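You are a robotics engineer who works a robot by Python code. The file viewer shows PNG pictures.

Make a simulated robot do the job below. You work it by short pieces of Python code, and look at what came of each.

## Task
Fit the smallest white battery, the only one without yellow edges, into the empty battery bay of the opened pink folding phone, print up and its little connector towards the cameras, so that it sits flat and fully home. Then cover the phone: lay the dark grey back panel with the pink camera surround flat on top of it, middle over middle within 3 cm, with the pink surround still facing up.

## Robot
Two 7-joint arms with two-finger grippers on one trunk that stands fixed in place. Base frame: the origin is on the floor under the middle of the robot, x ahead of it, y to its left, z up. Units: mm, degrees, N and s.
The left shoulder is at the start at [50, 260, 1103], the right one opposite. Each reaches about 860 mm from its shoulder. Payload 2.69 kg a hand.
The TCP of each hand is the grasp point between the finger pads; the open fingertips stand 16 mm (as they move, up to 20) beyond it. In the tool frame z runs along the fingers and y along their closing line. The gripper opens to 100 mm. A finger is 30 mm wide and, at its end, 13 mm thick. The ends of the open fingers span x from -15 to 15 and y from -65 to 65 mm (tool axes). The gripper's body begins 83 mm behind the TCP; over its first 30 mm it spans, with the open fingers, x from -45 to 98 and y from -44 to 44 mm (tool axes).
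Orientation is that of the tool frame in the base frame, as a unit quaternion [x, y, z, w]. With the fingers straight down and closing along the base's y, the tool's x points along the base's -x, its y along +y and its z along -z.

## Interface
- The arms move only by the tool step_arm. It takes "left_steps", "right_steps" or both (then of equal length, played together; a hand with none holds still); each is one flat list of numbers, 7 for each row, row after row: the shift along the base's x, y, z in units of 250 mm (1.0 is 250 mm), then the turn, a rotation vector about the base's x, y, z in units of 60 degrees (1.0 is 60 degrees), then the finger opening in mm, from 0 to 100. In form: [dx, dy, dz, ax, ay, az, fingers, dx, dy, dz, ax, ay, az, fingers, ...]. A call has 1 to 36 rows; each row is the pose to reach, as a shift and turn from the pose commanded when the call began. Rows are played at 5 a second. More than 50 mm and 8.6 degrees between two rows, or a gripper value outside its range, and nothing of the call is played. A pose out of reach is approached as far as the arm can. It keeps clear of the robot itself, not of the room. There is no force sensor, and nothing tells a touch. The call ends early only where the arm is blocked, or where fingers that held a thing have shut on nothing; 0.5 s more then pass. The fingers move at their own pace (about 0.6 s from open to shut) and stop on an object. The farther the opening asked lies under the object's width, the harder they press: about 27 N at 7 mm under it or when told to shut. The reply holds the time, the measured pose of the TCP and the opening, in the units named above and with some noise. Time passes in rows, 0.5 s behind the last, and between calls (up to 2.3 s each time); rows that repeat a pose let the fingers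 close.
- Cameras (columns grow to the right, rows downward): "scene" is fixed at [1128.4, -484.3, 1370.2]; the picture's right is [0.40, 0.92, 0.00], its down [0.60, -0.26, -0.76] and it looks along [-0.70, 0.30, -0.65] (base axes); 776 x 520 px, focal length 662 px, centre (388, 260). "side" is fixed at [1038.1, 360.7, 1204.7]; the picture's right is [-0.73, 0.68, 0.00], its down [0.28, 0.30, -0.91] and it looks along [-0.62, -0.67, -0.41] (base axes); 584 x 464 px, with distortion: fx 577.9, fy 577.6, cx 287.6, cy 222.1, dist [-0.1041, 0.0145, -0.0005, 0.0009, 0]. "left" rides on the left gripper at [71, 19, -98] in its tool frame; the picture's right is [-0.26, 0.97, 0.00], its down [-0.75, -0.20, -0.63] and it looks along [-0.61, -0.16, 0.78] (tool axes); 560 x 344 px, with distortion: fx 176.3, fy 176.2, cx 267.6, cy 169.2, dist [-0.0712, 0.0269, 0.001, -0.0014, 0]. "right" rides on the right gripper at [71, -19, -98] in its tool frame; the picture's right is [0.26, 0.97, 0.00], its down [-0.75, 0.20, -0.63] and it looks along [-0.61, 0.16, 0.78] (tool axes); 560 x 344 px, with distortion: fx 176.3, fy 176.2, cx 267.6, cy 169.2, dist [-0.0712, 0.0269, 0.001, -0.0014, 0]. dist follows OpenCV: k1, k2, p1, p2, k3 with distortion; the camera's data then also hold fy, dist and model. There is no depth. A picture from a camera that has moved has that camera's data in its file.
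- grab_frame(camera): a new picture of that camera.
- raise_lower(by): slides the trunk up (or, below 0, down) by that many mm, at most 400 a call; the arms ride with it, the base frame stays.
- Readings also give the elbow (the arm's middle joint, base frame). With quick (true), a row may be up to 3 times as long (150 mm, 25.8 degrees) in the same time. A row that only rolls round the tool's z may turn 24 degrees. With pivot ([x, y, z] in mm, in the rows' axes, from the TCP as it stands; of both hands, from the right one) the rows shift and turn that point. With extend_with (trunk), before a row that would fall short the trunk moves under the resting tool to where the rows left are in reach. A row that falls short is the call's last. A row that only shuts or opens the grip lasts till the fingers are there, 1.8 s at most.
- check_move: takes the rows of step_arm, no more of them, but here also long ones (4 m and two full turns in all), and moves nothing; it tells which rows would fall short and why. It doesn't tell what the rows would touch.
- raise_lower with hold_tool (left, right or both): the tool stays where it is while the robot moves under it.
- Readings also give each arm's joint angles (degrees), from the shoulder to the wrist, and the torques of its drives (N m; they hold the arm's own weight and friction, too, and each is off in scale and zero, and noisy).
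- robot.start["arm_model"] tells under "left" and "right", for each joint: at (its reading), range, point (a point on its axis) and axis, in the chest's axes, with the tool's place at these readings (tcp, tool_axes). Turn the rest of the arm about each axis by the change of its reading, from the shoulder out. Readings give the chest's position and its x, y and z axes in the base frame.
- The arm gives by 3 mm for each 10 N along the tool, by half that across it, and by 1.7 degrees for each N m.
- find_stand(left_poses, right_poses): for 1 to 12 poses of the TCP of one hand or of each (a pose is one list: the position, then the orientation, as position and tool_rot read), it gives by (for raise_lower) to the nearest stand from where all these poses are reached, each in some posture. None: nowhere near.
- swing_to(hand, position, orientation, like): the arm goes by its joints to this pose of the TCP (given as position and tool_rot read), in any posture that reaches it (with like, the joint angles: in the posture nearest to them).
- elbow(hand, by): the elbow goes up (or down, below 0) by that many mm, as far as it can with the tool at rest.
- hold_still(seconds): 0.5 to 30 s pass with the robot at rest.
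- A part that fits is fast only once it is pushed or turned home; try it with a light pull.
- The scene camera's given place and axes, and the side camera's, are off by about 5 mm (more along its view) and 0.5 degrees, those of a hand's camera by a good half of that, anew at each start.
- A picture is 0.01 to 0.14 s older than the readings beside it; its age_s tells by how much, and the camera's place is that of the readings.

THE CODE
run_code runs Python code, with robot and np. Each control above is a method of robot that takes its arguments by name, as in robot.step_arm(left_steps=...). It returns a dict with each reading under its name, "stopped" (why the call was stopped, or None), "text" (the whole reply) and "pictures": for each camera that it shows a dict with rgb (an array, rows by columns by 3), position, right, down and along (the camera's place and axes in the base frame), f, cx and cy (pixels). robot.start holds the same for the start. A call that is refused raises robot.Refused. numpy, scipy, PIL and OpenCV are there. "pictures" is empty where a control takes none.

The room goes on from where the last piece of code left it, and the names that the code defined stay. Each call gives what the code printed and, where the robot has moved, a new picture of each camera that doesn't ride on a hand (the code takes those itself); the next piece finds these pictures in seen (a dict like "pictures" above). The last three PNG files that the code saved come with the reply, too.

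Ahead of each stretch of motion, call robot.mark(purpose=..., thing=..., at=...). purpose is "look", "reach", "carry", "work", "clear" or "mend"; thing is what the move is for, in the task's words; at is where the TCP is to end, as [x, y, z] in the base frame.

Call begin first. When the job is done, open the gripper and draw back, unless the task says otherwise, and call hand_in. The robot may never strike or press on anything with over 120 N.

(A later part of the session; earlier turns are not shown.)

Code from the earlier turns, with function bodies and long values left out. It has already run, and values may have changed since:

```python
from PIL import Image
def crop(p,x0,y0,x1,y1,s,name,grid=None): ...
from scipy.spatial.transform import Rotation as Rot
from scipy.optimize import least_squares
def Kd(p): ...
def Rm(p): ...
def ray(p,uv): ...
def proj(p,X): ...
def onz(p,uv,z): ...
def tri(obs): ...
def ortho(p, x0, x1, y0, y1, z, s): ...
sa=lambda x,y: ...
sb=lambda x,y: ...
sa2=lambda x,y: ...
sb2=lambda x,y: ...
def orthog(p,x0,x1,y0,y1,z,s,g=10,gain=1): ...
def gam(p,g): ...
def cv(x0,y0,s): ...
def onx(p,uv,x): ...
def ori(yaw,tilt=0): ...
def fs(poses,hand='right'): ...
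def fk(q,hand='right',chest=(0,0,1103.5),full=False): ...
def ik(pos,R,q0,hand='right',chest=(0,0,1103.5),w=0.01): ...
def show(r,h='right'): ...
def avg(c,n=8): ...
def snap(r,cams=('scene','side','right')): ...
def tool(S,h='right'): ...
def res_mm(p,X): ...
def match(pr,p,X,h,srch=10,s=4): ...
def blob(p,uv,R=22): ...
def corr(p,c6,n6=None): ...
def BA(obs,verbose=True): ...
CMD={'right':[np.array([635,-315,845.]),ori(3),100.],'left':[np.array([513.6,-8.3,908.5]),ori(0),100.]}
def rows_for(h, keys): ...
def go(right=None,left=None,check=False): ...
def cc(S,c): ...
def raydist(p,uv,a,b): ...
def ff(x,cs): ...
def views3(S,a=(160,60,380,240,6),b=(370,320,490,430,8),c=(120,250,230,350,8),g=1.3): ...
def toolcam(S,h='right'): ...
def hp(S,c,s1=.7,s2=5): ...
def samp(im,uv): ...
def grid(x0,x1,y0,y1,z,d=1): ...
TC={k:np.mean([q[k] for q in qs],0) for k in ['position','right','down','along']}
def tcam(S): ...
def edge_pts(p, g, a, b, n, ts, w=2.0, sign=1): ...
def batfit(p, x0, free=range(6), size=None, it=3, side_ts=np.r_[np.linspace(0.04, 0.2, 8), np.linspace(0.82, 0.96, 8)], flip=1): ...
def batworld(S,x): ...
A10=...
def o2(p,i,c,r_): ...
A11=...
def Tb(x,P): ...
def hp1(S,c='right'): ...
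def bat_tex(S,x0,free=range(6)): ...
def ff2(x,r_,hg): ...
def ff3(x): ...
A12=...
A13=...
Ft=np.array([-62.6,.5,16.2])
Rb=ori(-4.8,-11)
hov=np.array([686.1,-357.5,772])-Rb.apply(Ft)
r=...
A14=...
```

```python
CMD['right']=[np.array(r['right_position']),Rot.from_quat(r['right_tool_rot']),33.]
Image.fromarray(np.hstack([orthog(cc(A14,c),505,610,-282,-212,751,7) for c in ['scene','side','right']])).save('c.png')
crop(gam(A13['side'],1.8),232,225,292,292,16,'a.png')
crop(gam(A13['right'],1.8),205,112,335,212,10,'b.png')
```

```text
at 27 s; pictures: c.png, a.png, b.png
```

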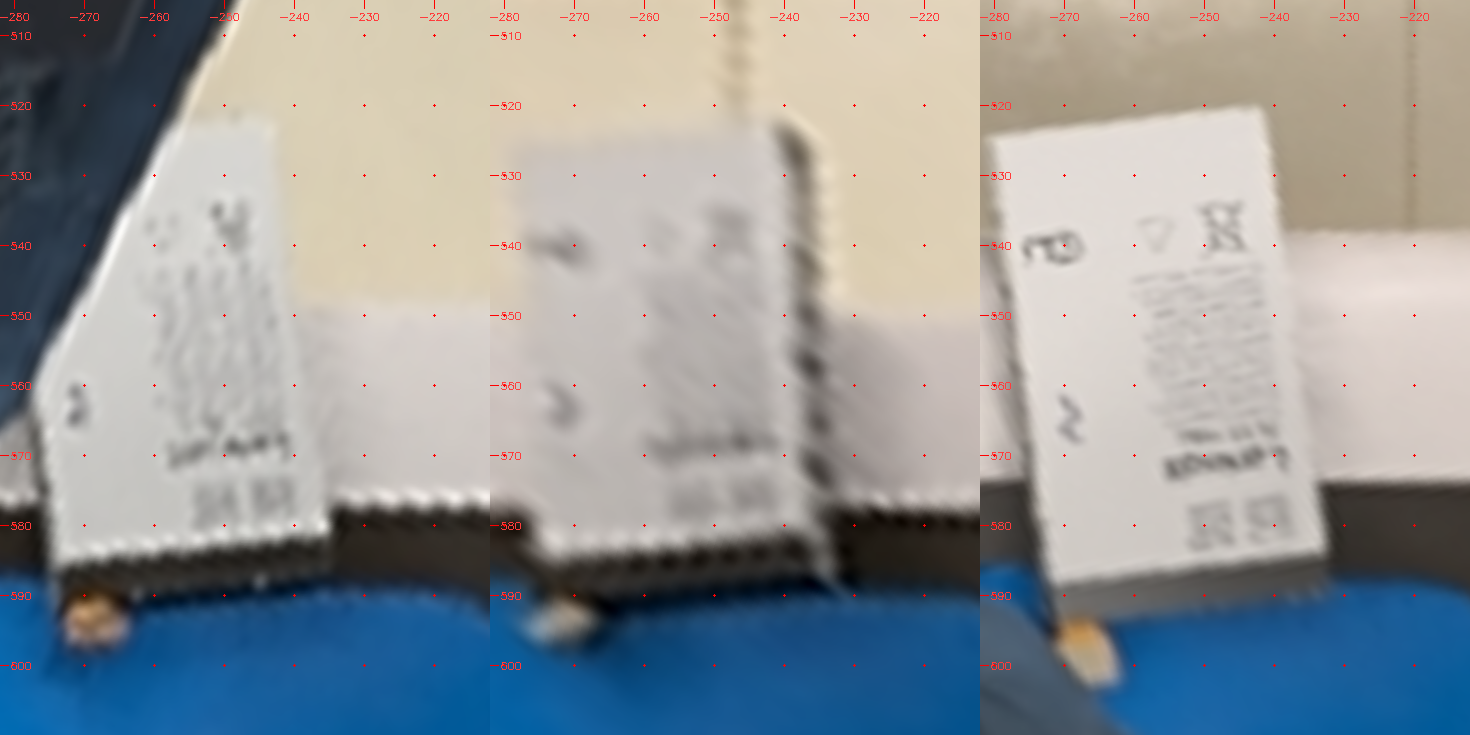

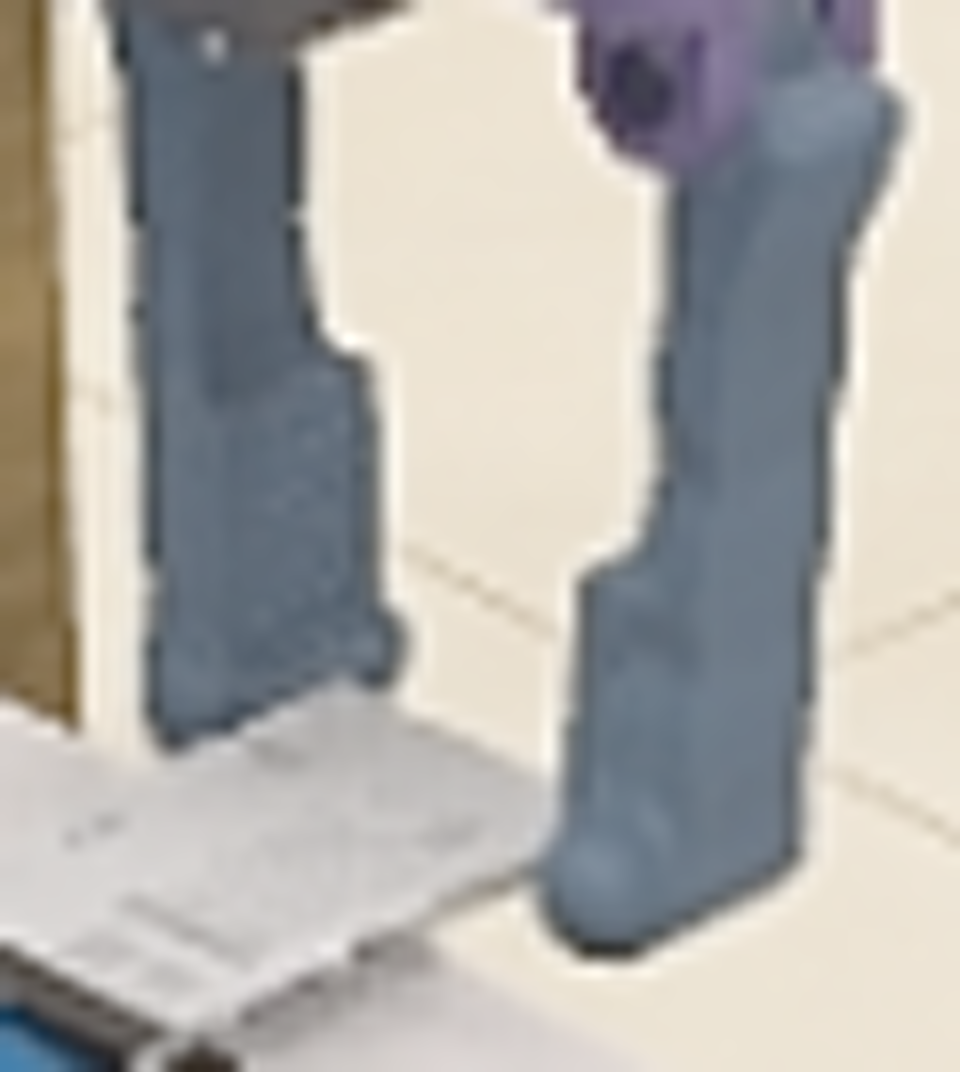

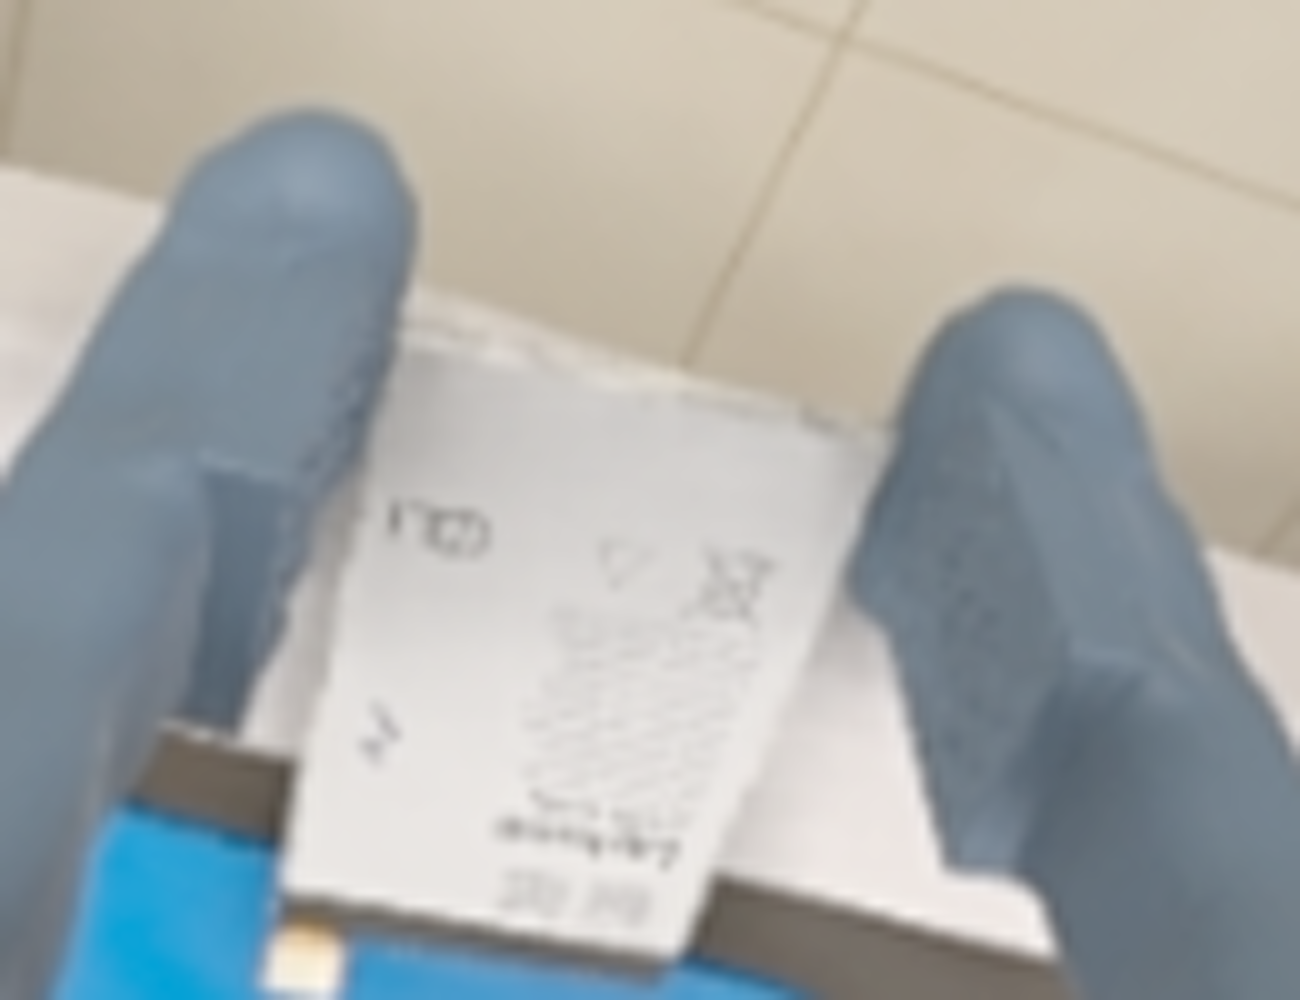

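```python
robot.mark(purpose='mend',thing='smallest white battery',at=[523,-257,757])
r=go(right=[(5,(560,-260,790),ori(6.5,1.5),33),(7,(558,-256.7,777),ori(6.8,2),33),(9,(558,-256.7,769.5),ori(6.8,2),33),(13,(548.7,-256.7,768.3),ori(0,0),33),(15,(548.7,-256.7,778),ori(0,0),33),(16,(545,-256.7,780),ori(0,1.5),33),(20,(523,-256.9,775),ori(0,8),54)])
if r:
    A15=snap(r); views3(A15,b=(315,250,435,360,8),c=(185,205,295,305,8),g=1)
    Image.fromarray(np.hstack([orthog(cc(A15,c),505,610,-282,-212,750.3,7) for c in ['scene','side','right']])).save('c.png')
```

```text
stopped None t 31.1
 pos [521.2, -255.2, 776.0] rot [ 0.   -8.14  0.  ] w 54.0
 q [87.2, 49.1, -87.9, 101.4, 81.8, -85.4, 52.6] tau [14.82, 2.16, 7.83, 0.95, -0.16, 0.08, -0.07] chest [0.3, -0.7, 987.1]
 cmd [ 523.  -256.9  775. ] err [-1.8  1.7  1. ]
at 31 s; pictures: scene, side, a.png, b.png, c.png
```

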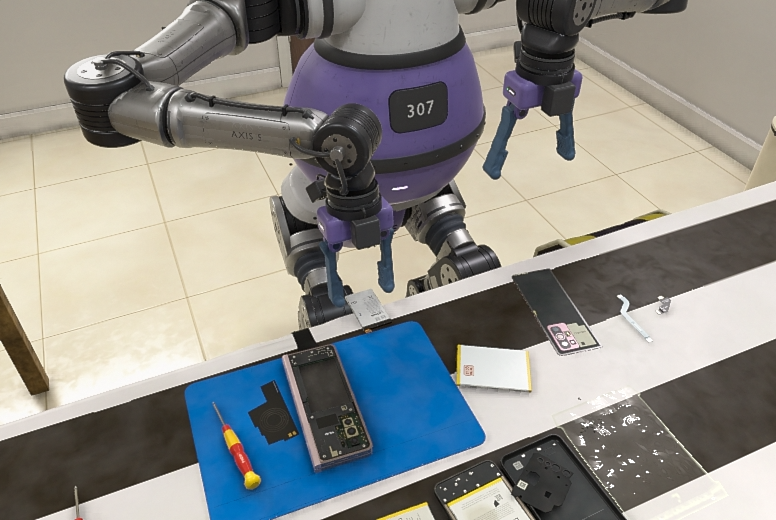

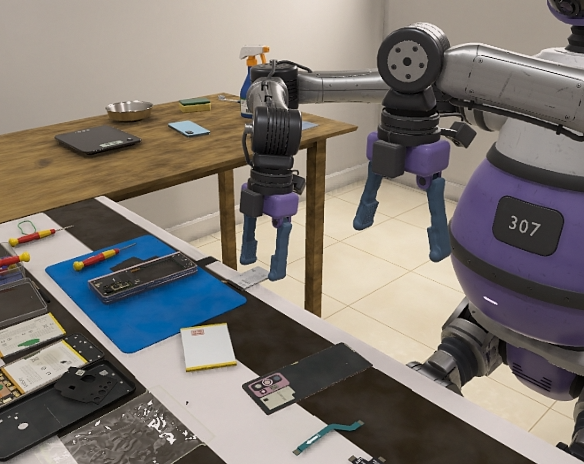

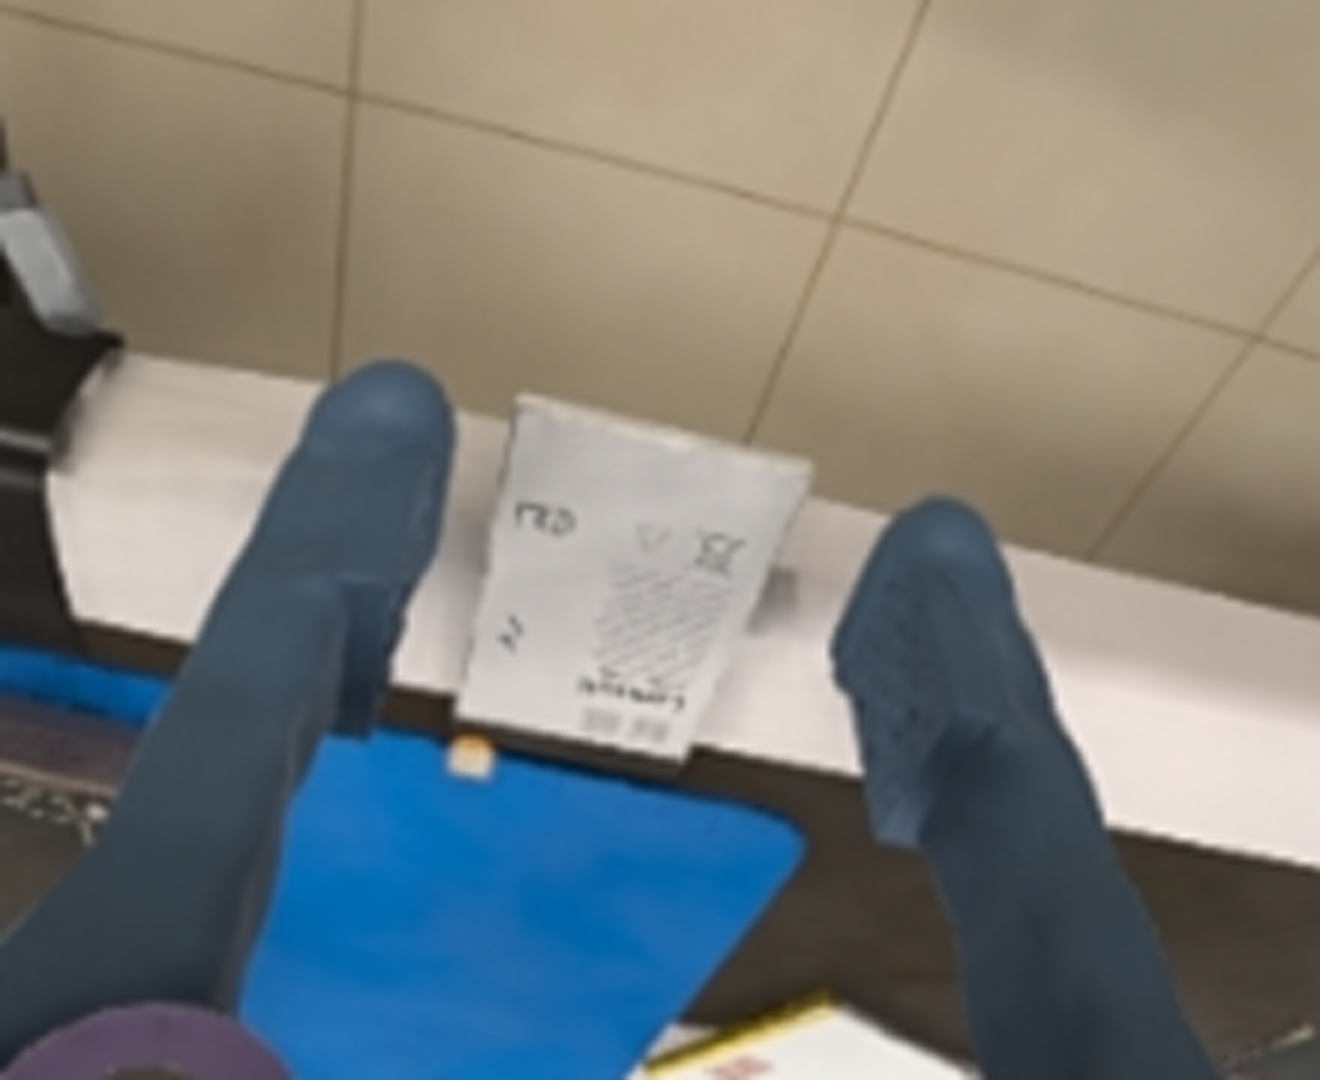

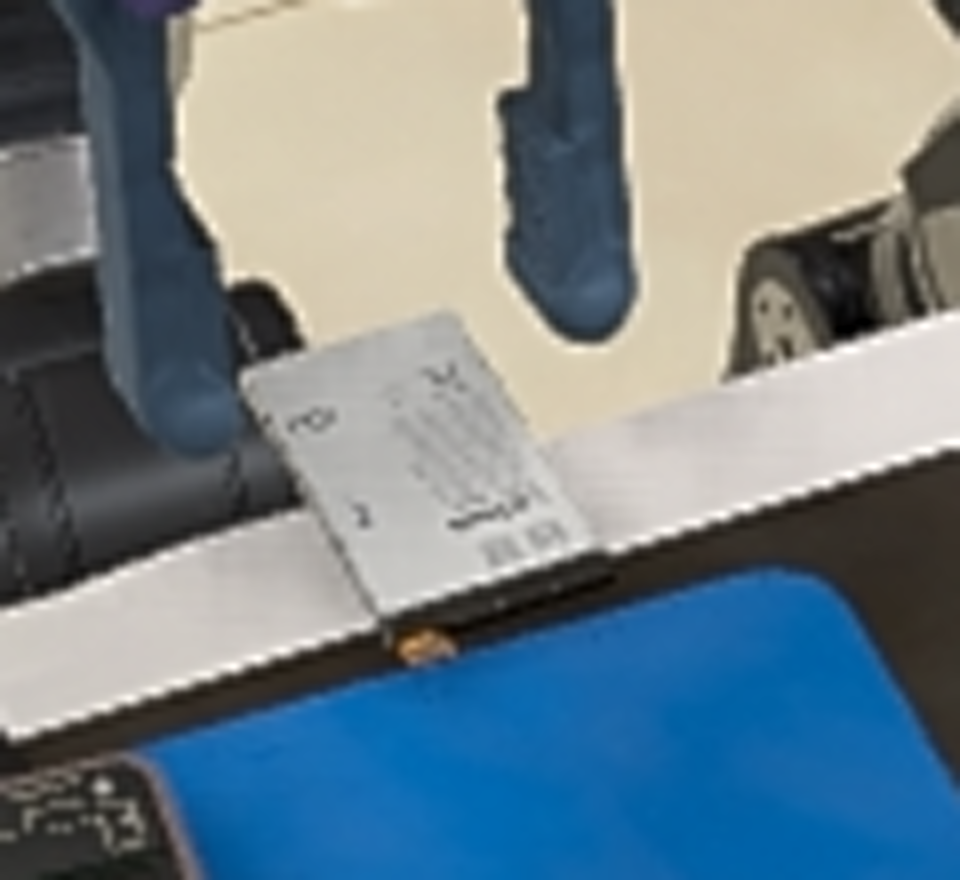

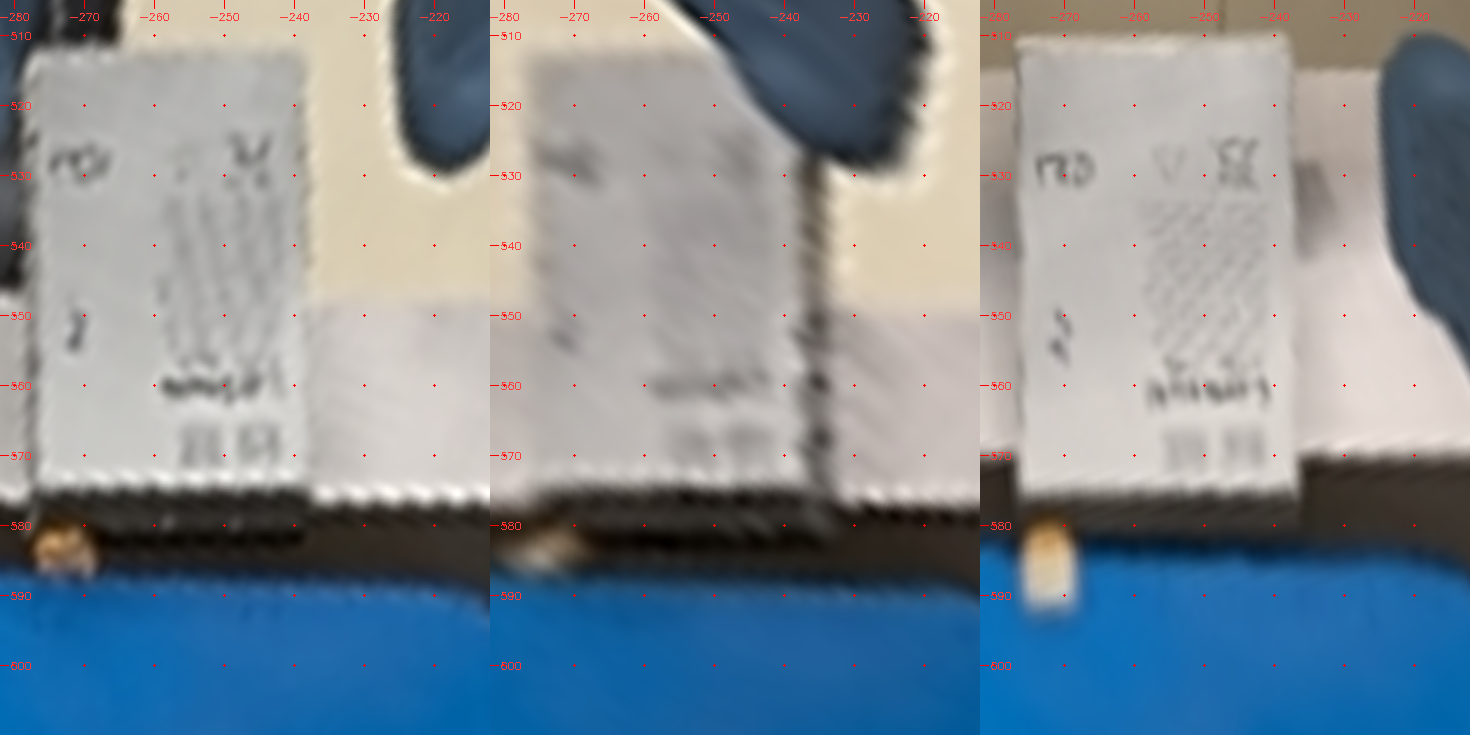

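```python
t,R=tool(A15); print('pred',R.inv().apply(np.array([543.4,-257.3,750.5])-t))
print(*bat_tex(A15,[-22,-1.5,19,0,8,.1],free=[0,1,2,5]))
def tipfit(S,sil,h='right'):
    t,R=tool(S,h); w=S['r'][h+'_width']
    def f(x):
        out=[]
        for c,sy,g,pts in sil:
            a=t+R.apply([x[0]-7.6,x[1]+sy*(w/2+8.3),x[2]]); b=t+R.apply([x[0]+7.6,x[1]+sy*(w/2+8.3),x[2]])
            out+=[raydist(cc(S,c),g(*q),a,b)-8.3 for q in pts]
        return out
    s=least_squares(f,[2,0,15.]); return s.x,np.std(s.fun),t+R.apply(s.x)
def tcp_from_cam(S,h='right'):
    t,R=tool(S,h); return cc(S,h)['position']-R.apply(TC['position'])
print(tcp_from_cam(A15),t,fk(A15['r']['right_joint angles'],chest=A15['r']['chest position'])[0])
for S in [A10,A11,A12,A13]: print(tool(S)[0],tcp_from_cam(S),fk(S['r']['right_joint angles'],chest=S['r']['chest position'])[0])
crop(A15['side'],200,225,300,305,12,'a.png')
```

```text
pred [-18.37  -2.1   28.39]
[-15.21  -2.36  23.65   0.     8.    -0.32] 0.43895346
[ 521.38 -254.9   774.97] [ 521.2 -255.2  776. ] [ 521.58 -256.22  774.89]
[ 530.4 -247.3  773.7] [ 530.46 -246.84  773.67] [ 530.35 -247.83  773.62]
[ 529.4 -256.7  769.6] [ 529.77 -255.92  769.74] [ 529.06 -256.63  769.56]
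[ 522.5 -257.3  764.9] [ 523.78 -256.18  766.53] [ 523.22 -257.55  766.17]
[ 523.9 -259.   763.8] [ 522.89 -258.26  764.38] [ 523.34 -258.51  764.69]
at 31 s; pictures: a.png
```

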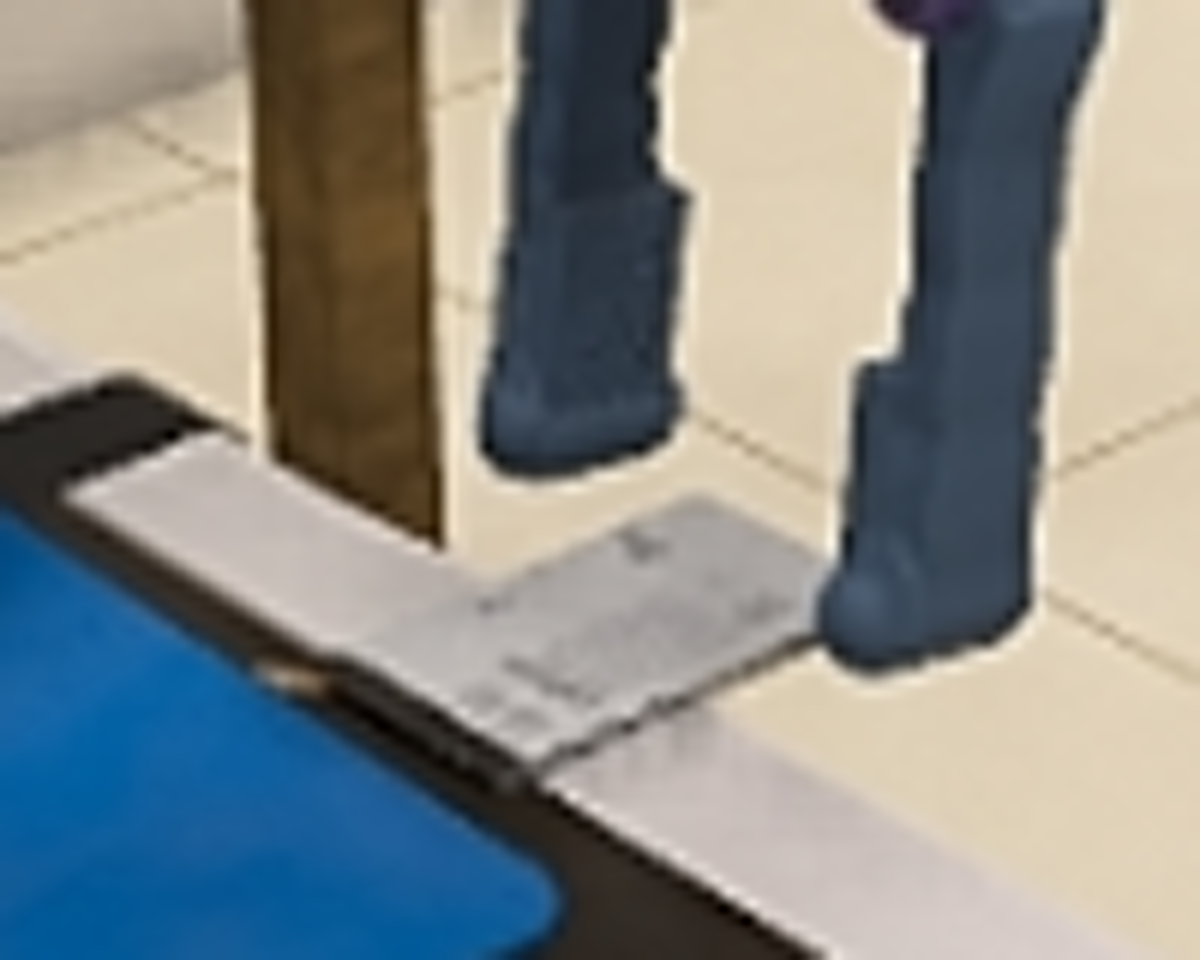

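```python
CMD['right'][0]=np.array([521.4,-255.6,775.2])
robot.mark(purpose='reach',thing='smallest white battery',at=[523,-257.3,756.5])
r=go(right=[(2,(522.3,-257.2,769),ori(.2,8),50),(5,(523,-257.3,756.5),ori(.2,8),47),(6,(523,-257.3,756.5),ori(.2,8),43),(7,(523,-257.3,756.5),ori(.2,8),31)])
if r:
    A16=snap(r); views3(A16,b=(315,250,435,360,8),c=(200,230,290,305,12),g=1.2); print(*bat_tex(A16,[-17,-.7,5,0,8,.1],free=[0,1,2,5])); print(*bat_tex(A16,[-17,-.7,5,.1,8,.1]))
```

```text
stopped None t 33.2
 pos [523.8, -257.3, 757.2] rot [ 0.   -8.02  0.  ] w 35.8
 q [85.3, 49.0, -88.5, 100.6, 80.3, -83.6, 52.1] tau [14.91, 1.85, 7.75, 0.98, -0.22, 0.21, -0.06] chest [0.3, -0.8, 987.1]
 cmd [ 523.  -257.3  756.5] err [0.8 0.  0.7]
[-15.96  -0.98   4.9    0.     8.    -0.56] 0.40532568
[-14.52  -1.32   3.07  -0.55   8.93  -1.01] 0.3927959
at 33 s; pictures: scene, side, a.png, b.png, c.png
```

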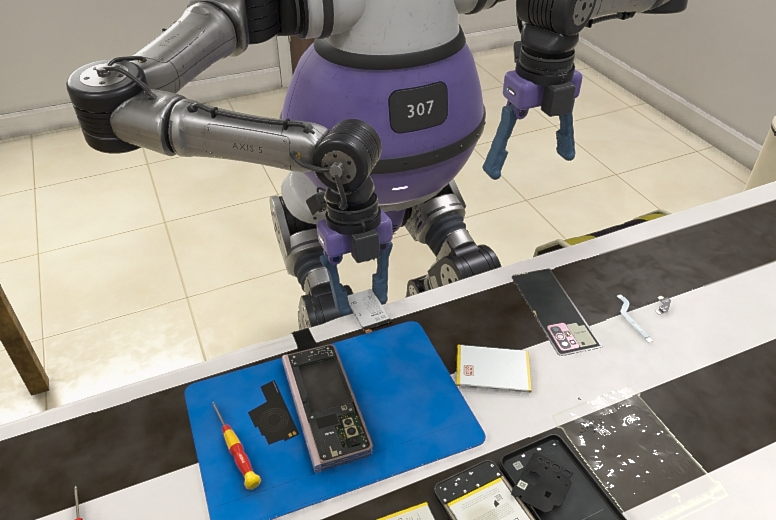

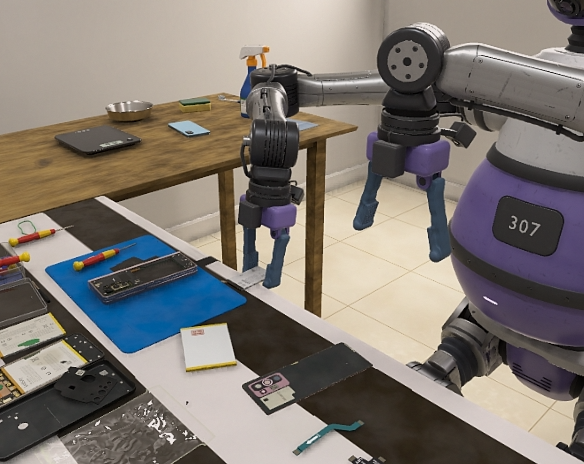

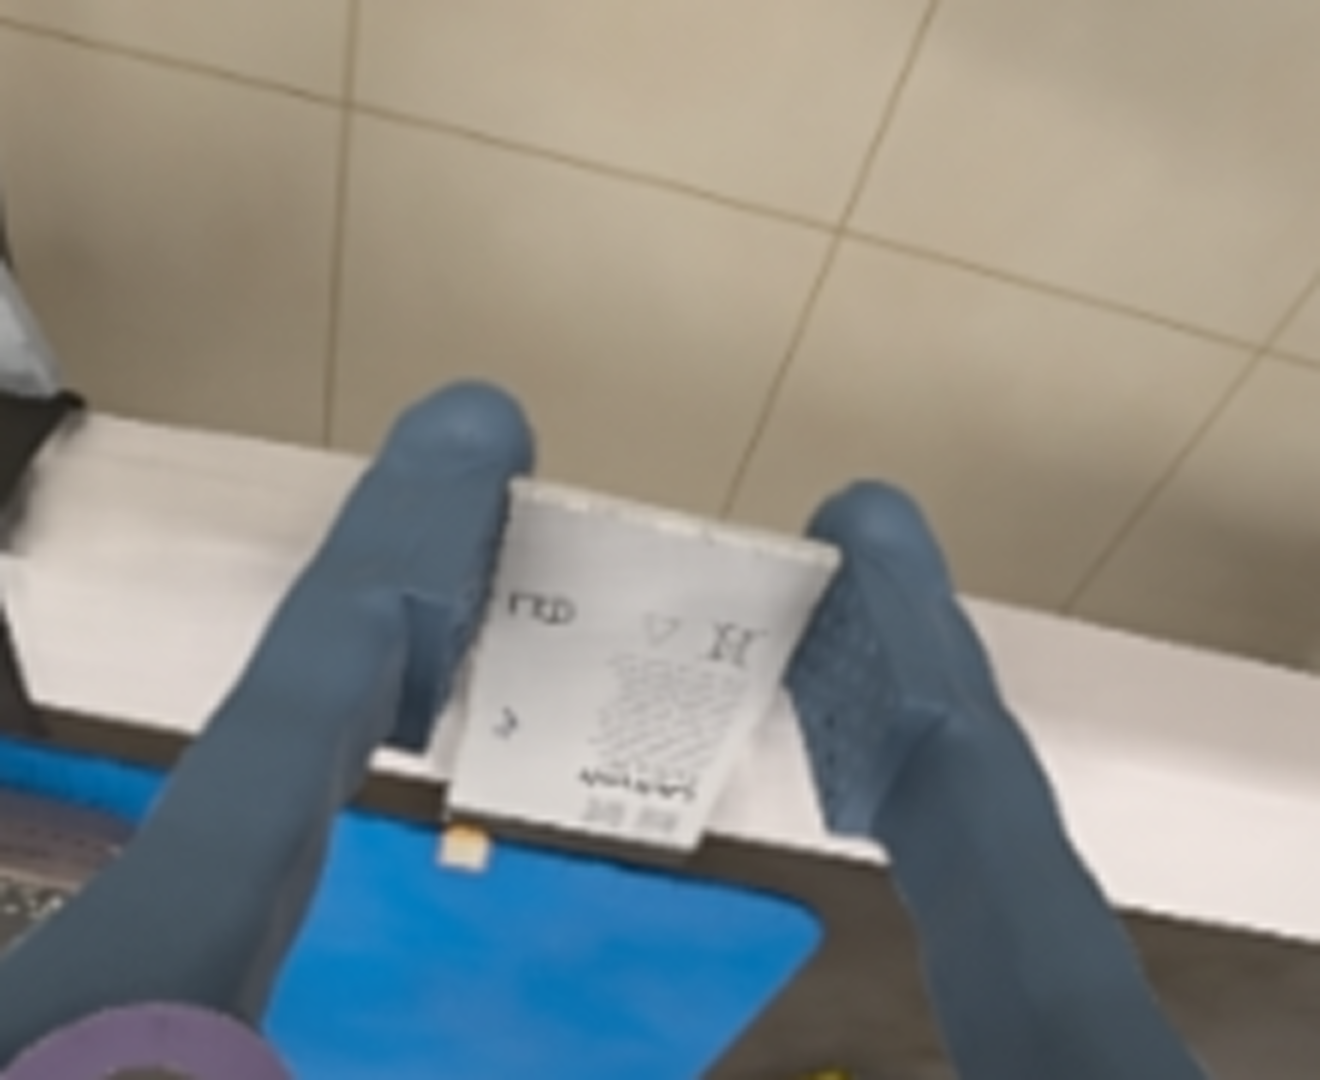

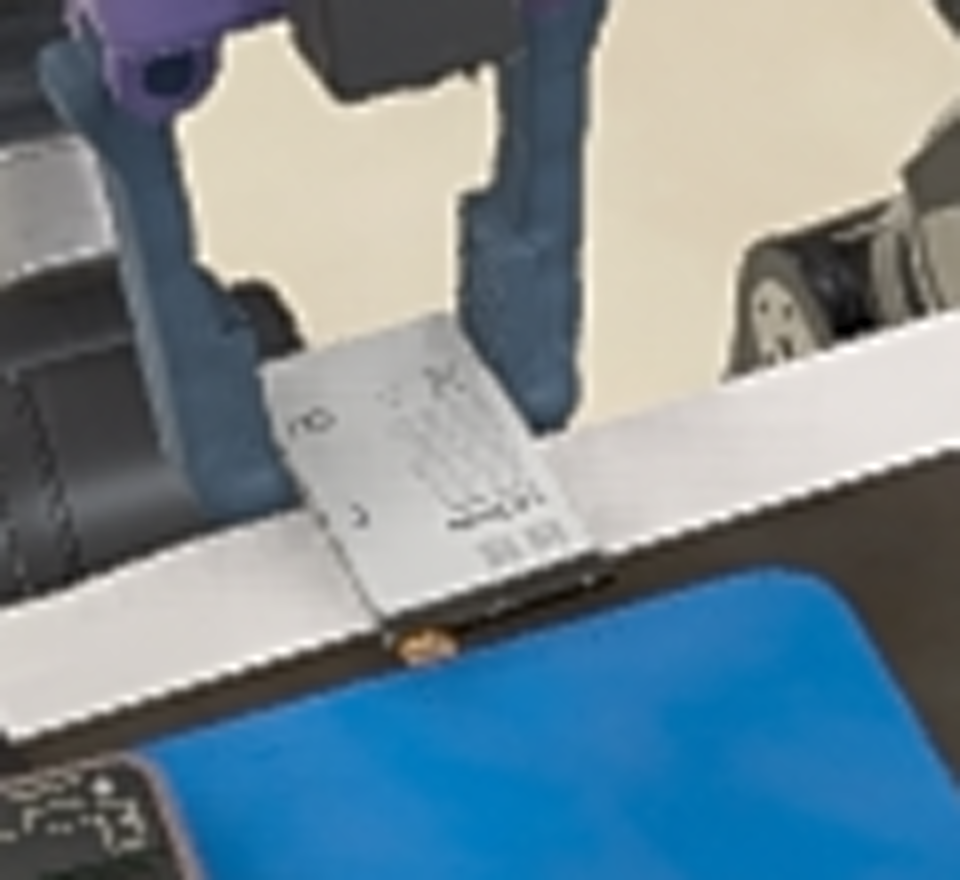

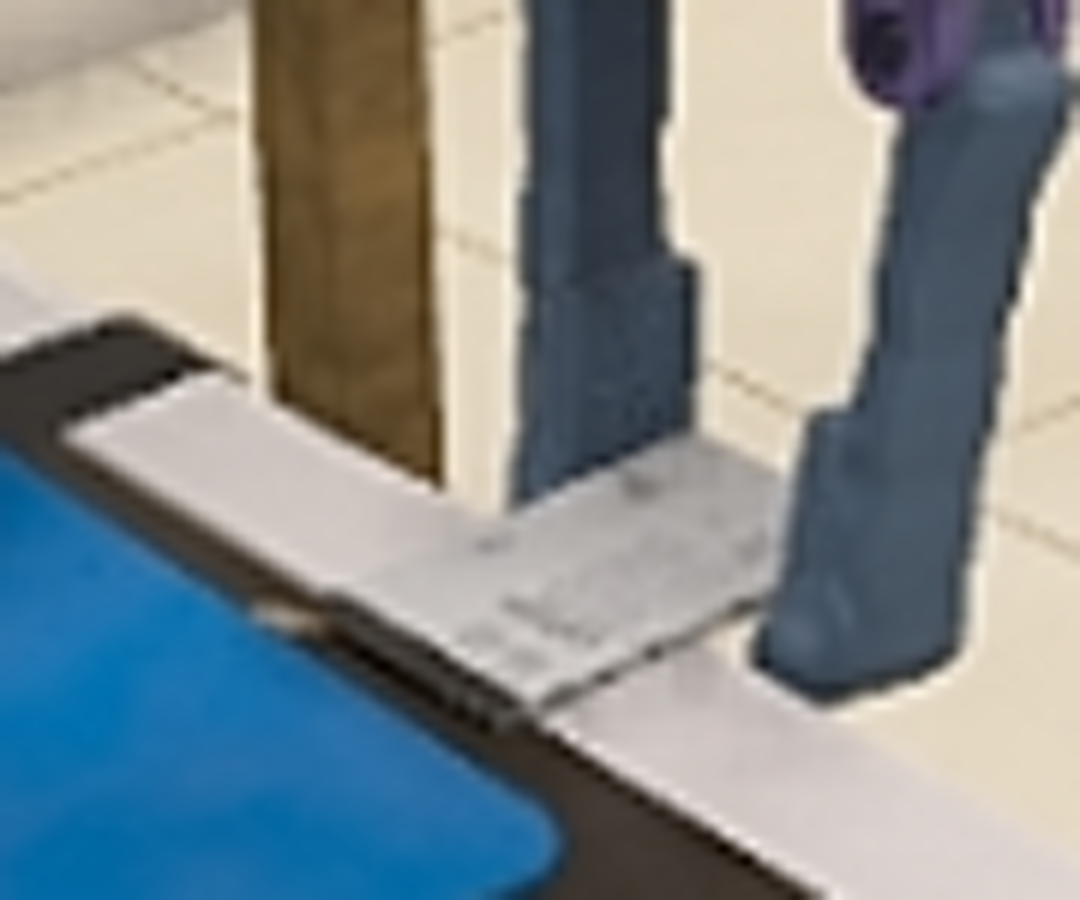

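```python
robot.mark(purpose='carry',thing='smallest white battery',at=[633,-353,788])
r=go(right=[(3,(523,-257.3,763),ori(.2,8),31)])
if r:
    A17=snap(r); views3(A17,b=(315,250,435,360,8),c=(200,230,290,305,12),g=1.2); print(*bat_tex(A17,[-16,-.9,5,0,8,-.5],free=[0,1,2,5])); print(*bat_tex(A17,[-16,-.9,5,.1,8,-.5]))
```

```text
stopped None t 34.2
 pos [524.5, -257.6, 762.0] rot [ 0.   -7.91  0.  ] w 35.8
 q [85.7, 48.9, -88.1, 100.5, 80.8, -84.3, 51.8] tau [15.94, 1.56, 8.37, 0.9, -0.42, 0.17, -0.05] chest [0.3, -0.8, 987.1]
 cmd [ 523.  -257.3  763. ] err [ 1.5 -0.3 -1. ]
[-16.63  -0.79   5.62   0.     8.    -0.82] 0.3527813
[-15.1   -1.17   3.7   -0.46   8.93  -1.23] 0.34066224
at 34 s; pictures: scene, side, a.png, b.png, c.png
```

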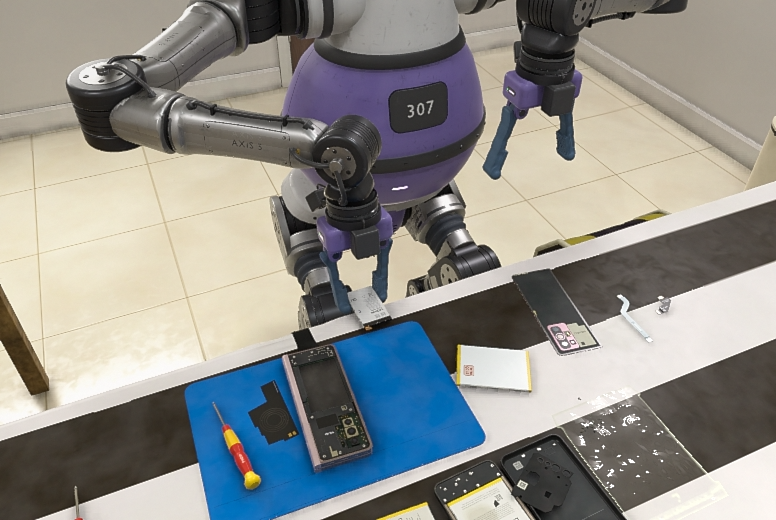

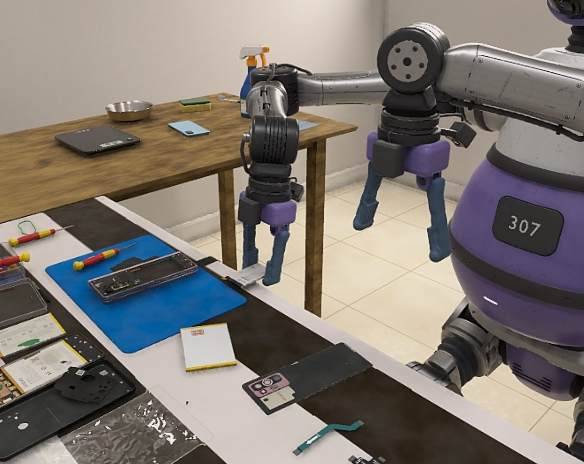

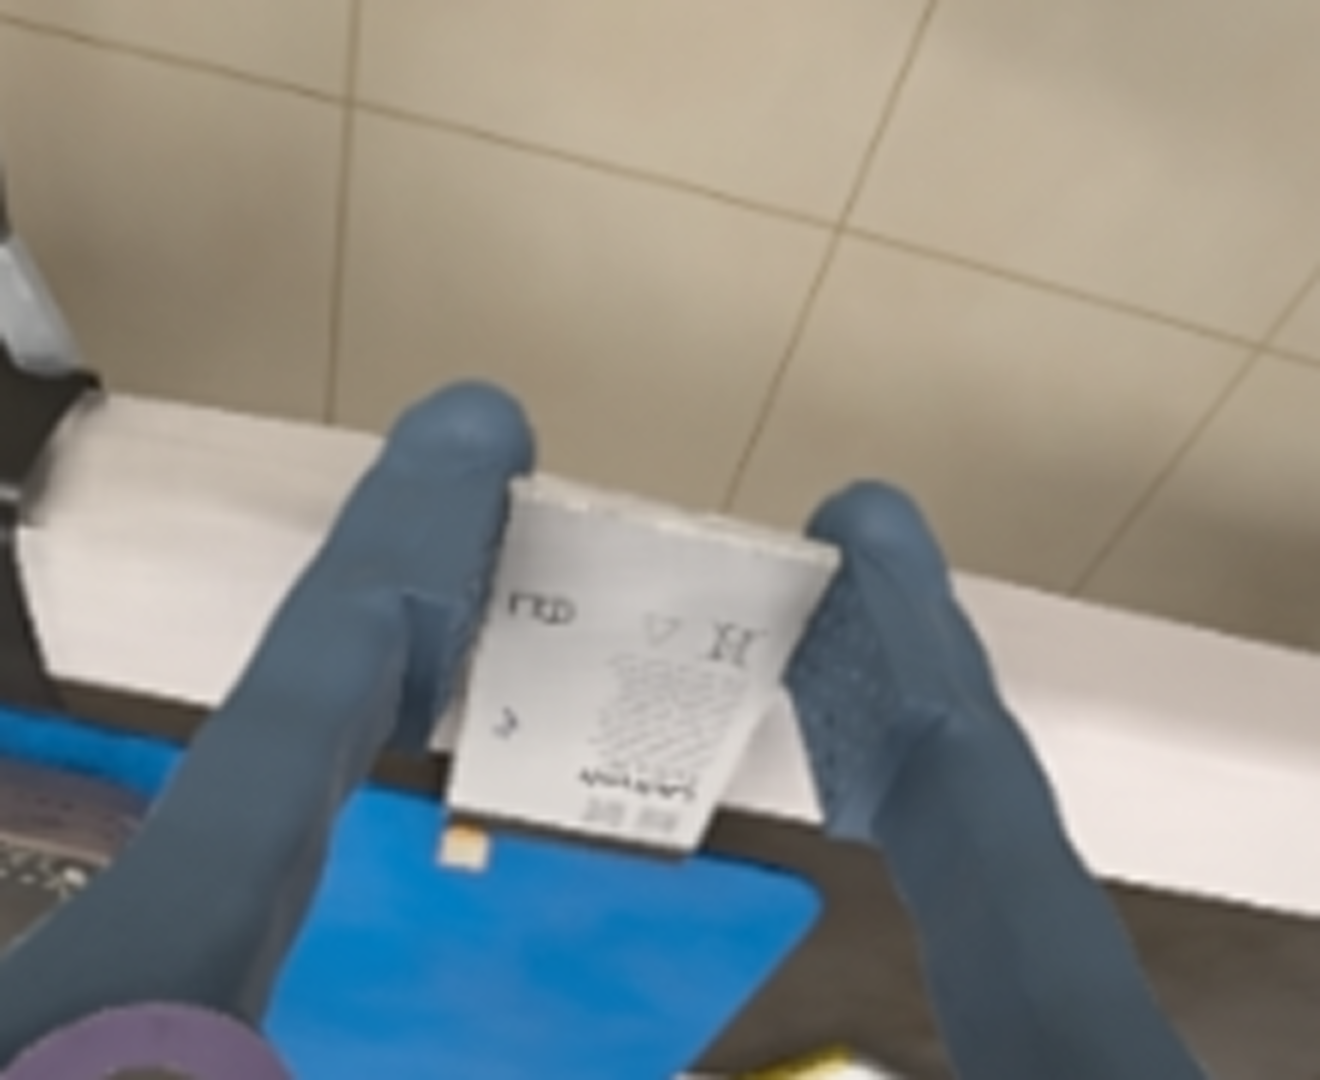

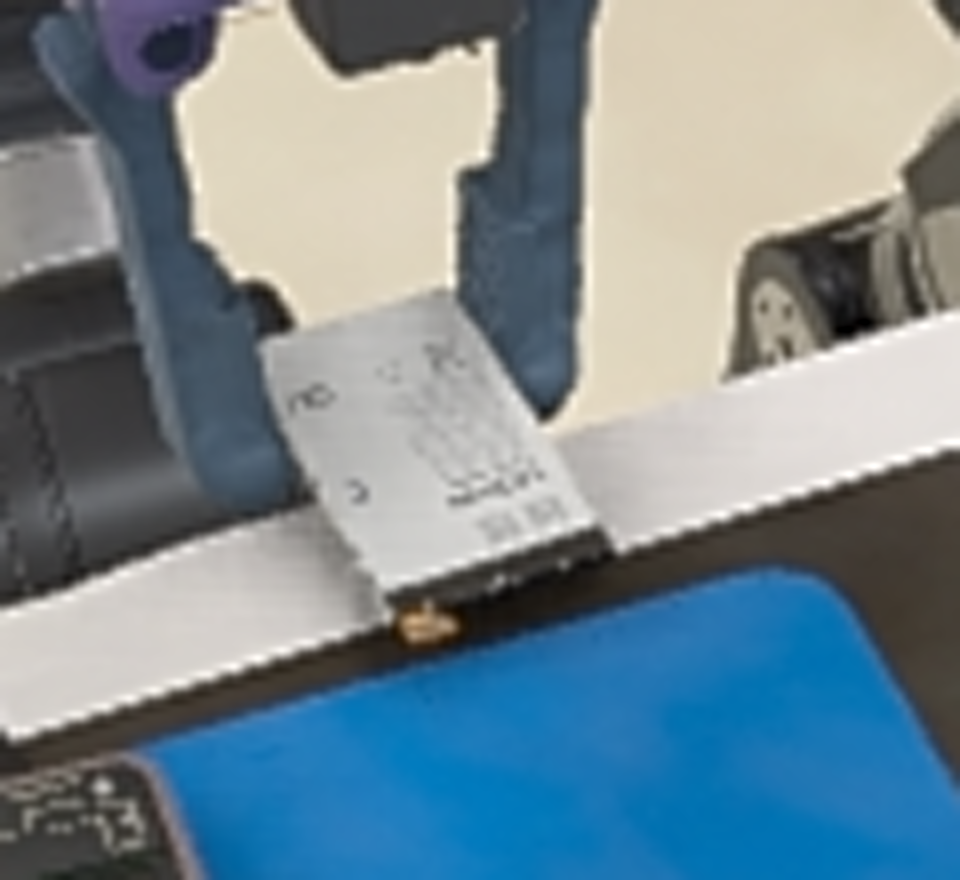

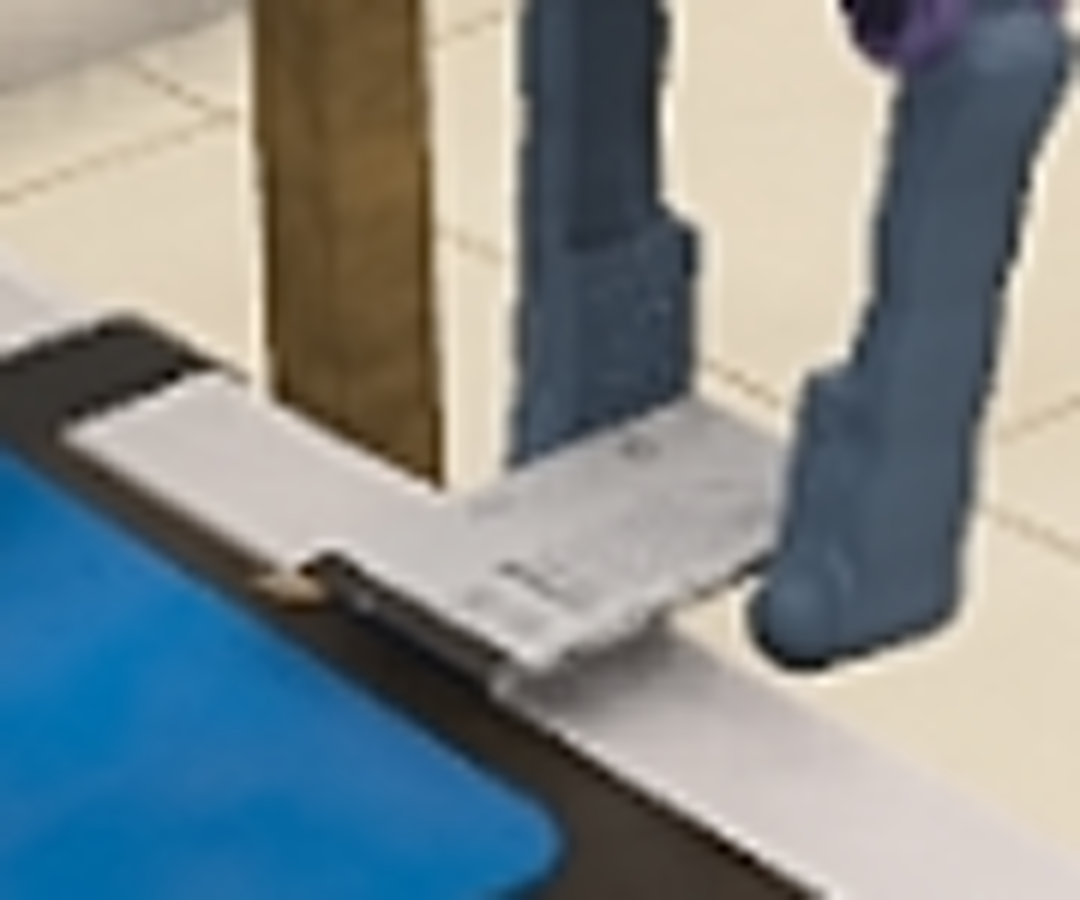

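```python
CMD['right'][0]=CMD['right'][0]+[.7,0,0]
Rg=ori(0,8); Ft=Rg.inv().apply(np.array([579.4,-257.3,747.3])-[523.7,-257.3,757]); print(Ft)
Rb=ori(-4.4,-13.5)
hov=np.array([685.2,-357.4,771])-Rb.apply(Ft); print(hov,np.linalg.norm(hov-Rb.apply([0,0,205])-[50,-260,986]))
r=go(right=[(3,(524.5,-257.5,782),ori(.2,8),31),(6,(550,-277,806),ori(-.5,4),31),(11,(615,-340,812),ori(-3.8,-10),31),(15,hov,Rb,31)])
if r:
    A18=snap(r); views3(A18,b=(270,315,390,445,8),c=(110,215,220,305,11),g=1.5); print(*bat_tex(A18,[-16,-.9,5,0,8,-.5],free=[0,1,2,5])); print(*batfit(tcam(A18),[-16.5,-.8,5.5,.1,8,-.7],side_ts=np.linspace(.4,.95,16)))
```

```text
[-53.81   0.    17.36]
[ 637.07 -353.7   800.44] 642.3601420062208
stopped None t 37.5
 pos [636.1, -352.8, 799.9] rot [ 0.57 13.09 -4.48] w 35.8
 q [90.7, 22.6, -88.3, 28.2, 91.1, -104.4, 10.4] tau [21.16, 1.87, 3.17, 1.36, -0.19, -0.12, 0.01] chest [-0.6, 0.4, 987.3]
 cmd [ 637.07 -353.7   800.44] err [-0.97  0.9  -0.54]
[-17.24  -0.64   6.45   0.     8.    -1.12] 0.35392752
[-17.81   0.01   8.02   0.14   5.52  -0.49] 0.2843624688599469
at 38 s; pictures: scene, side, a.png, b.png, c.png
```

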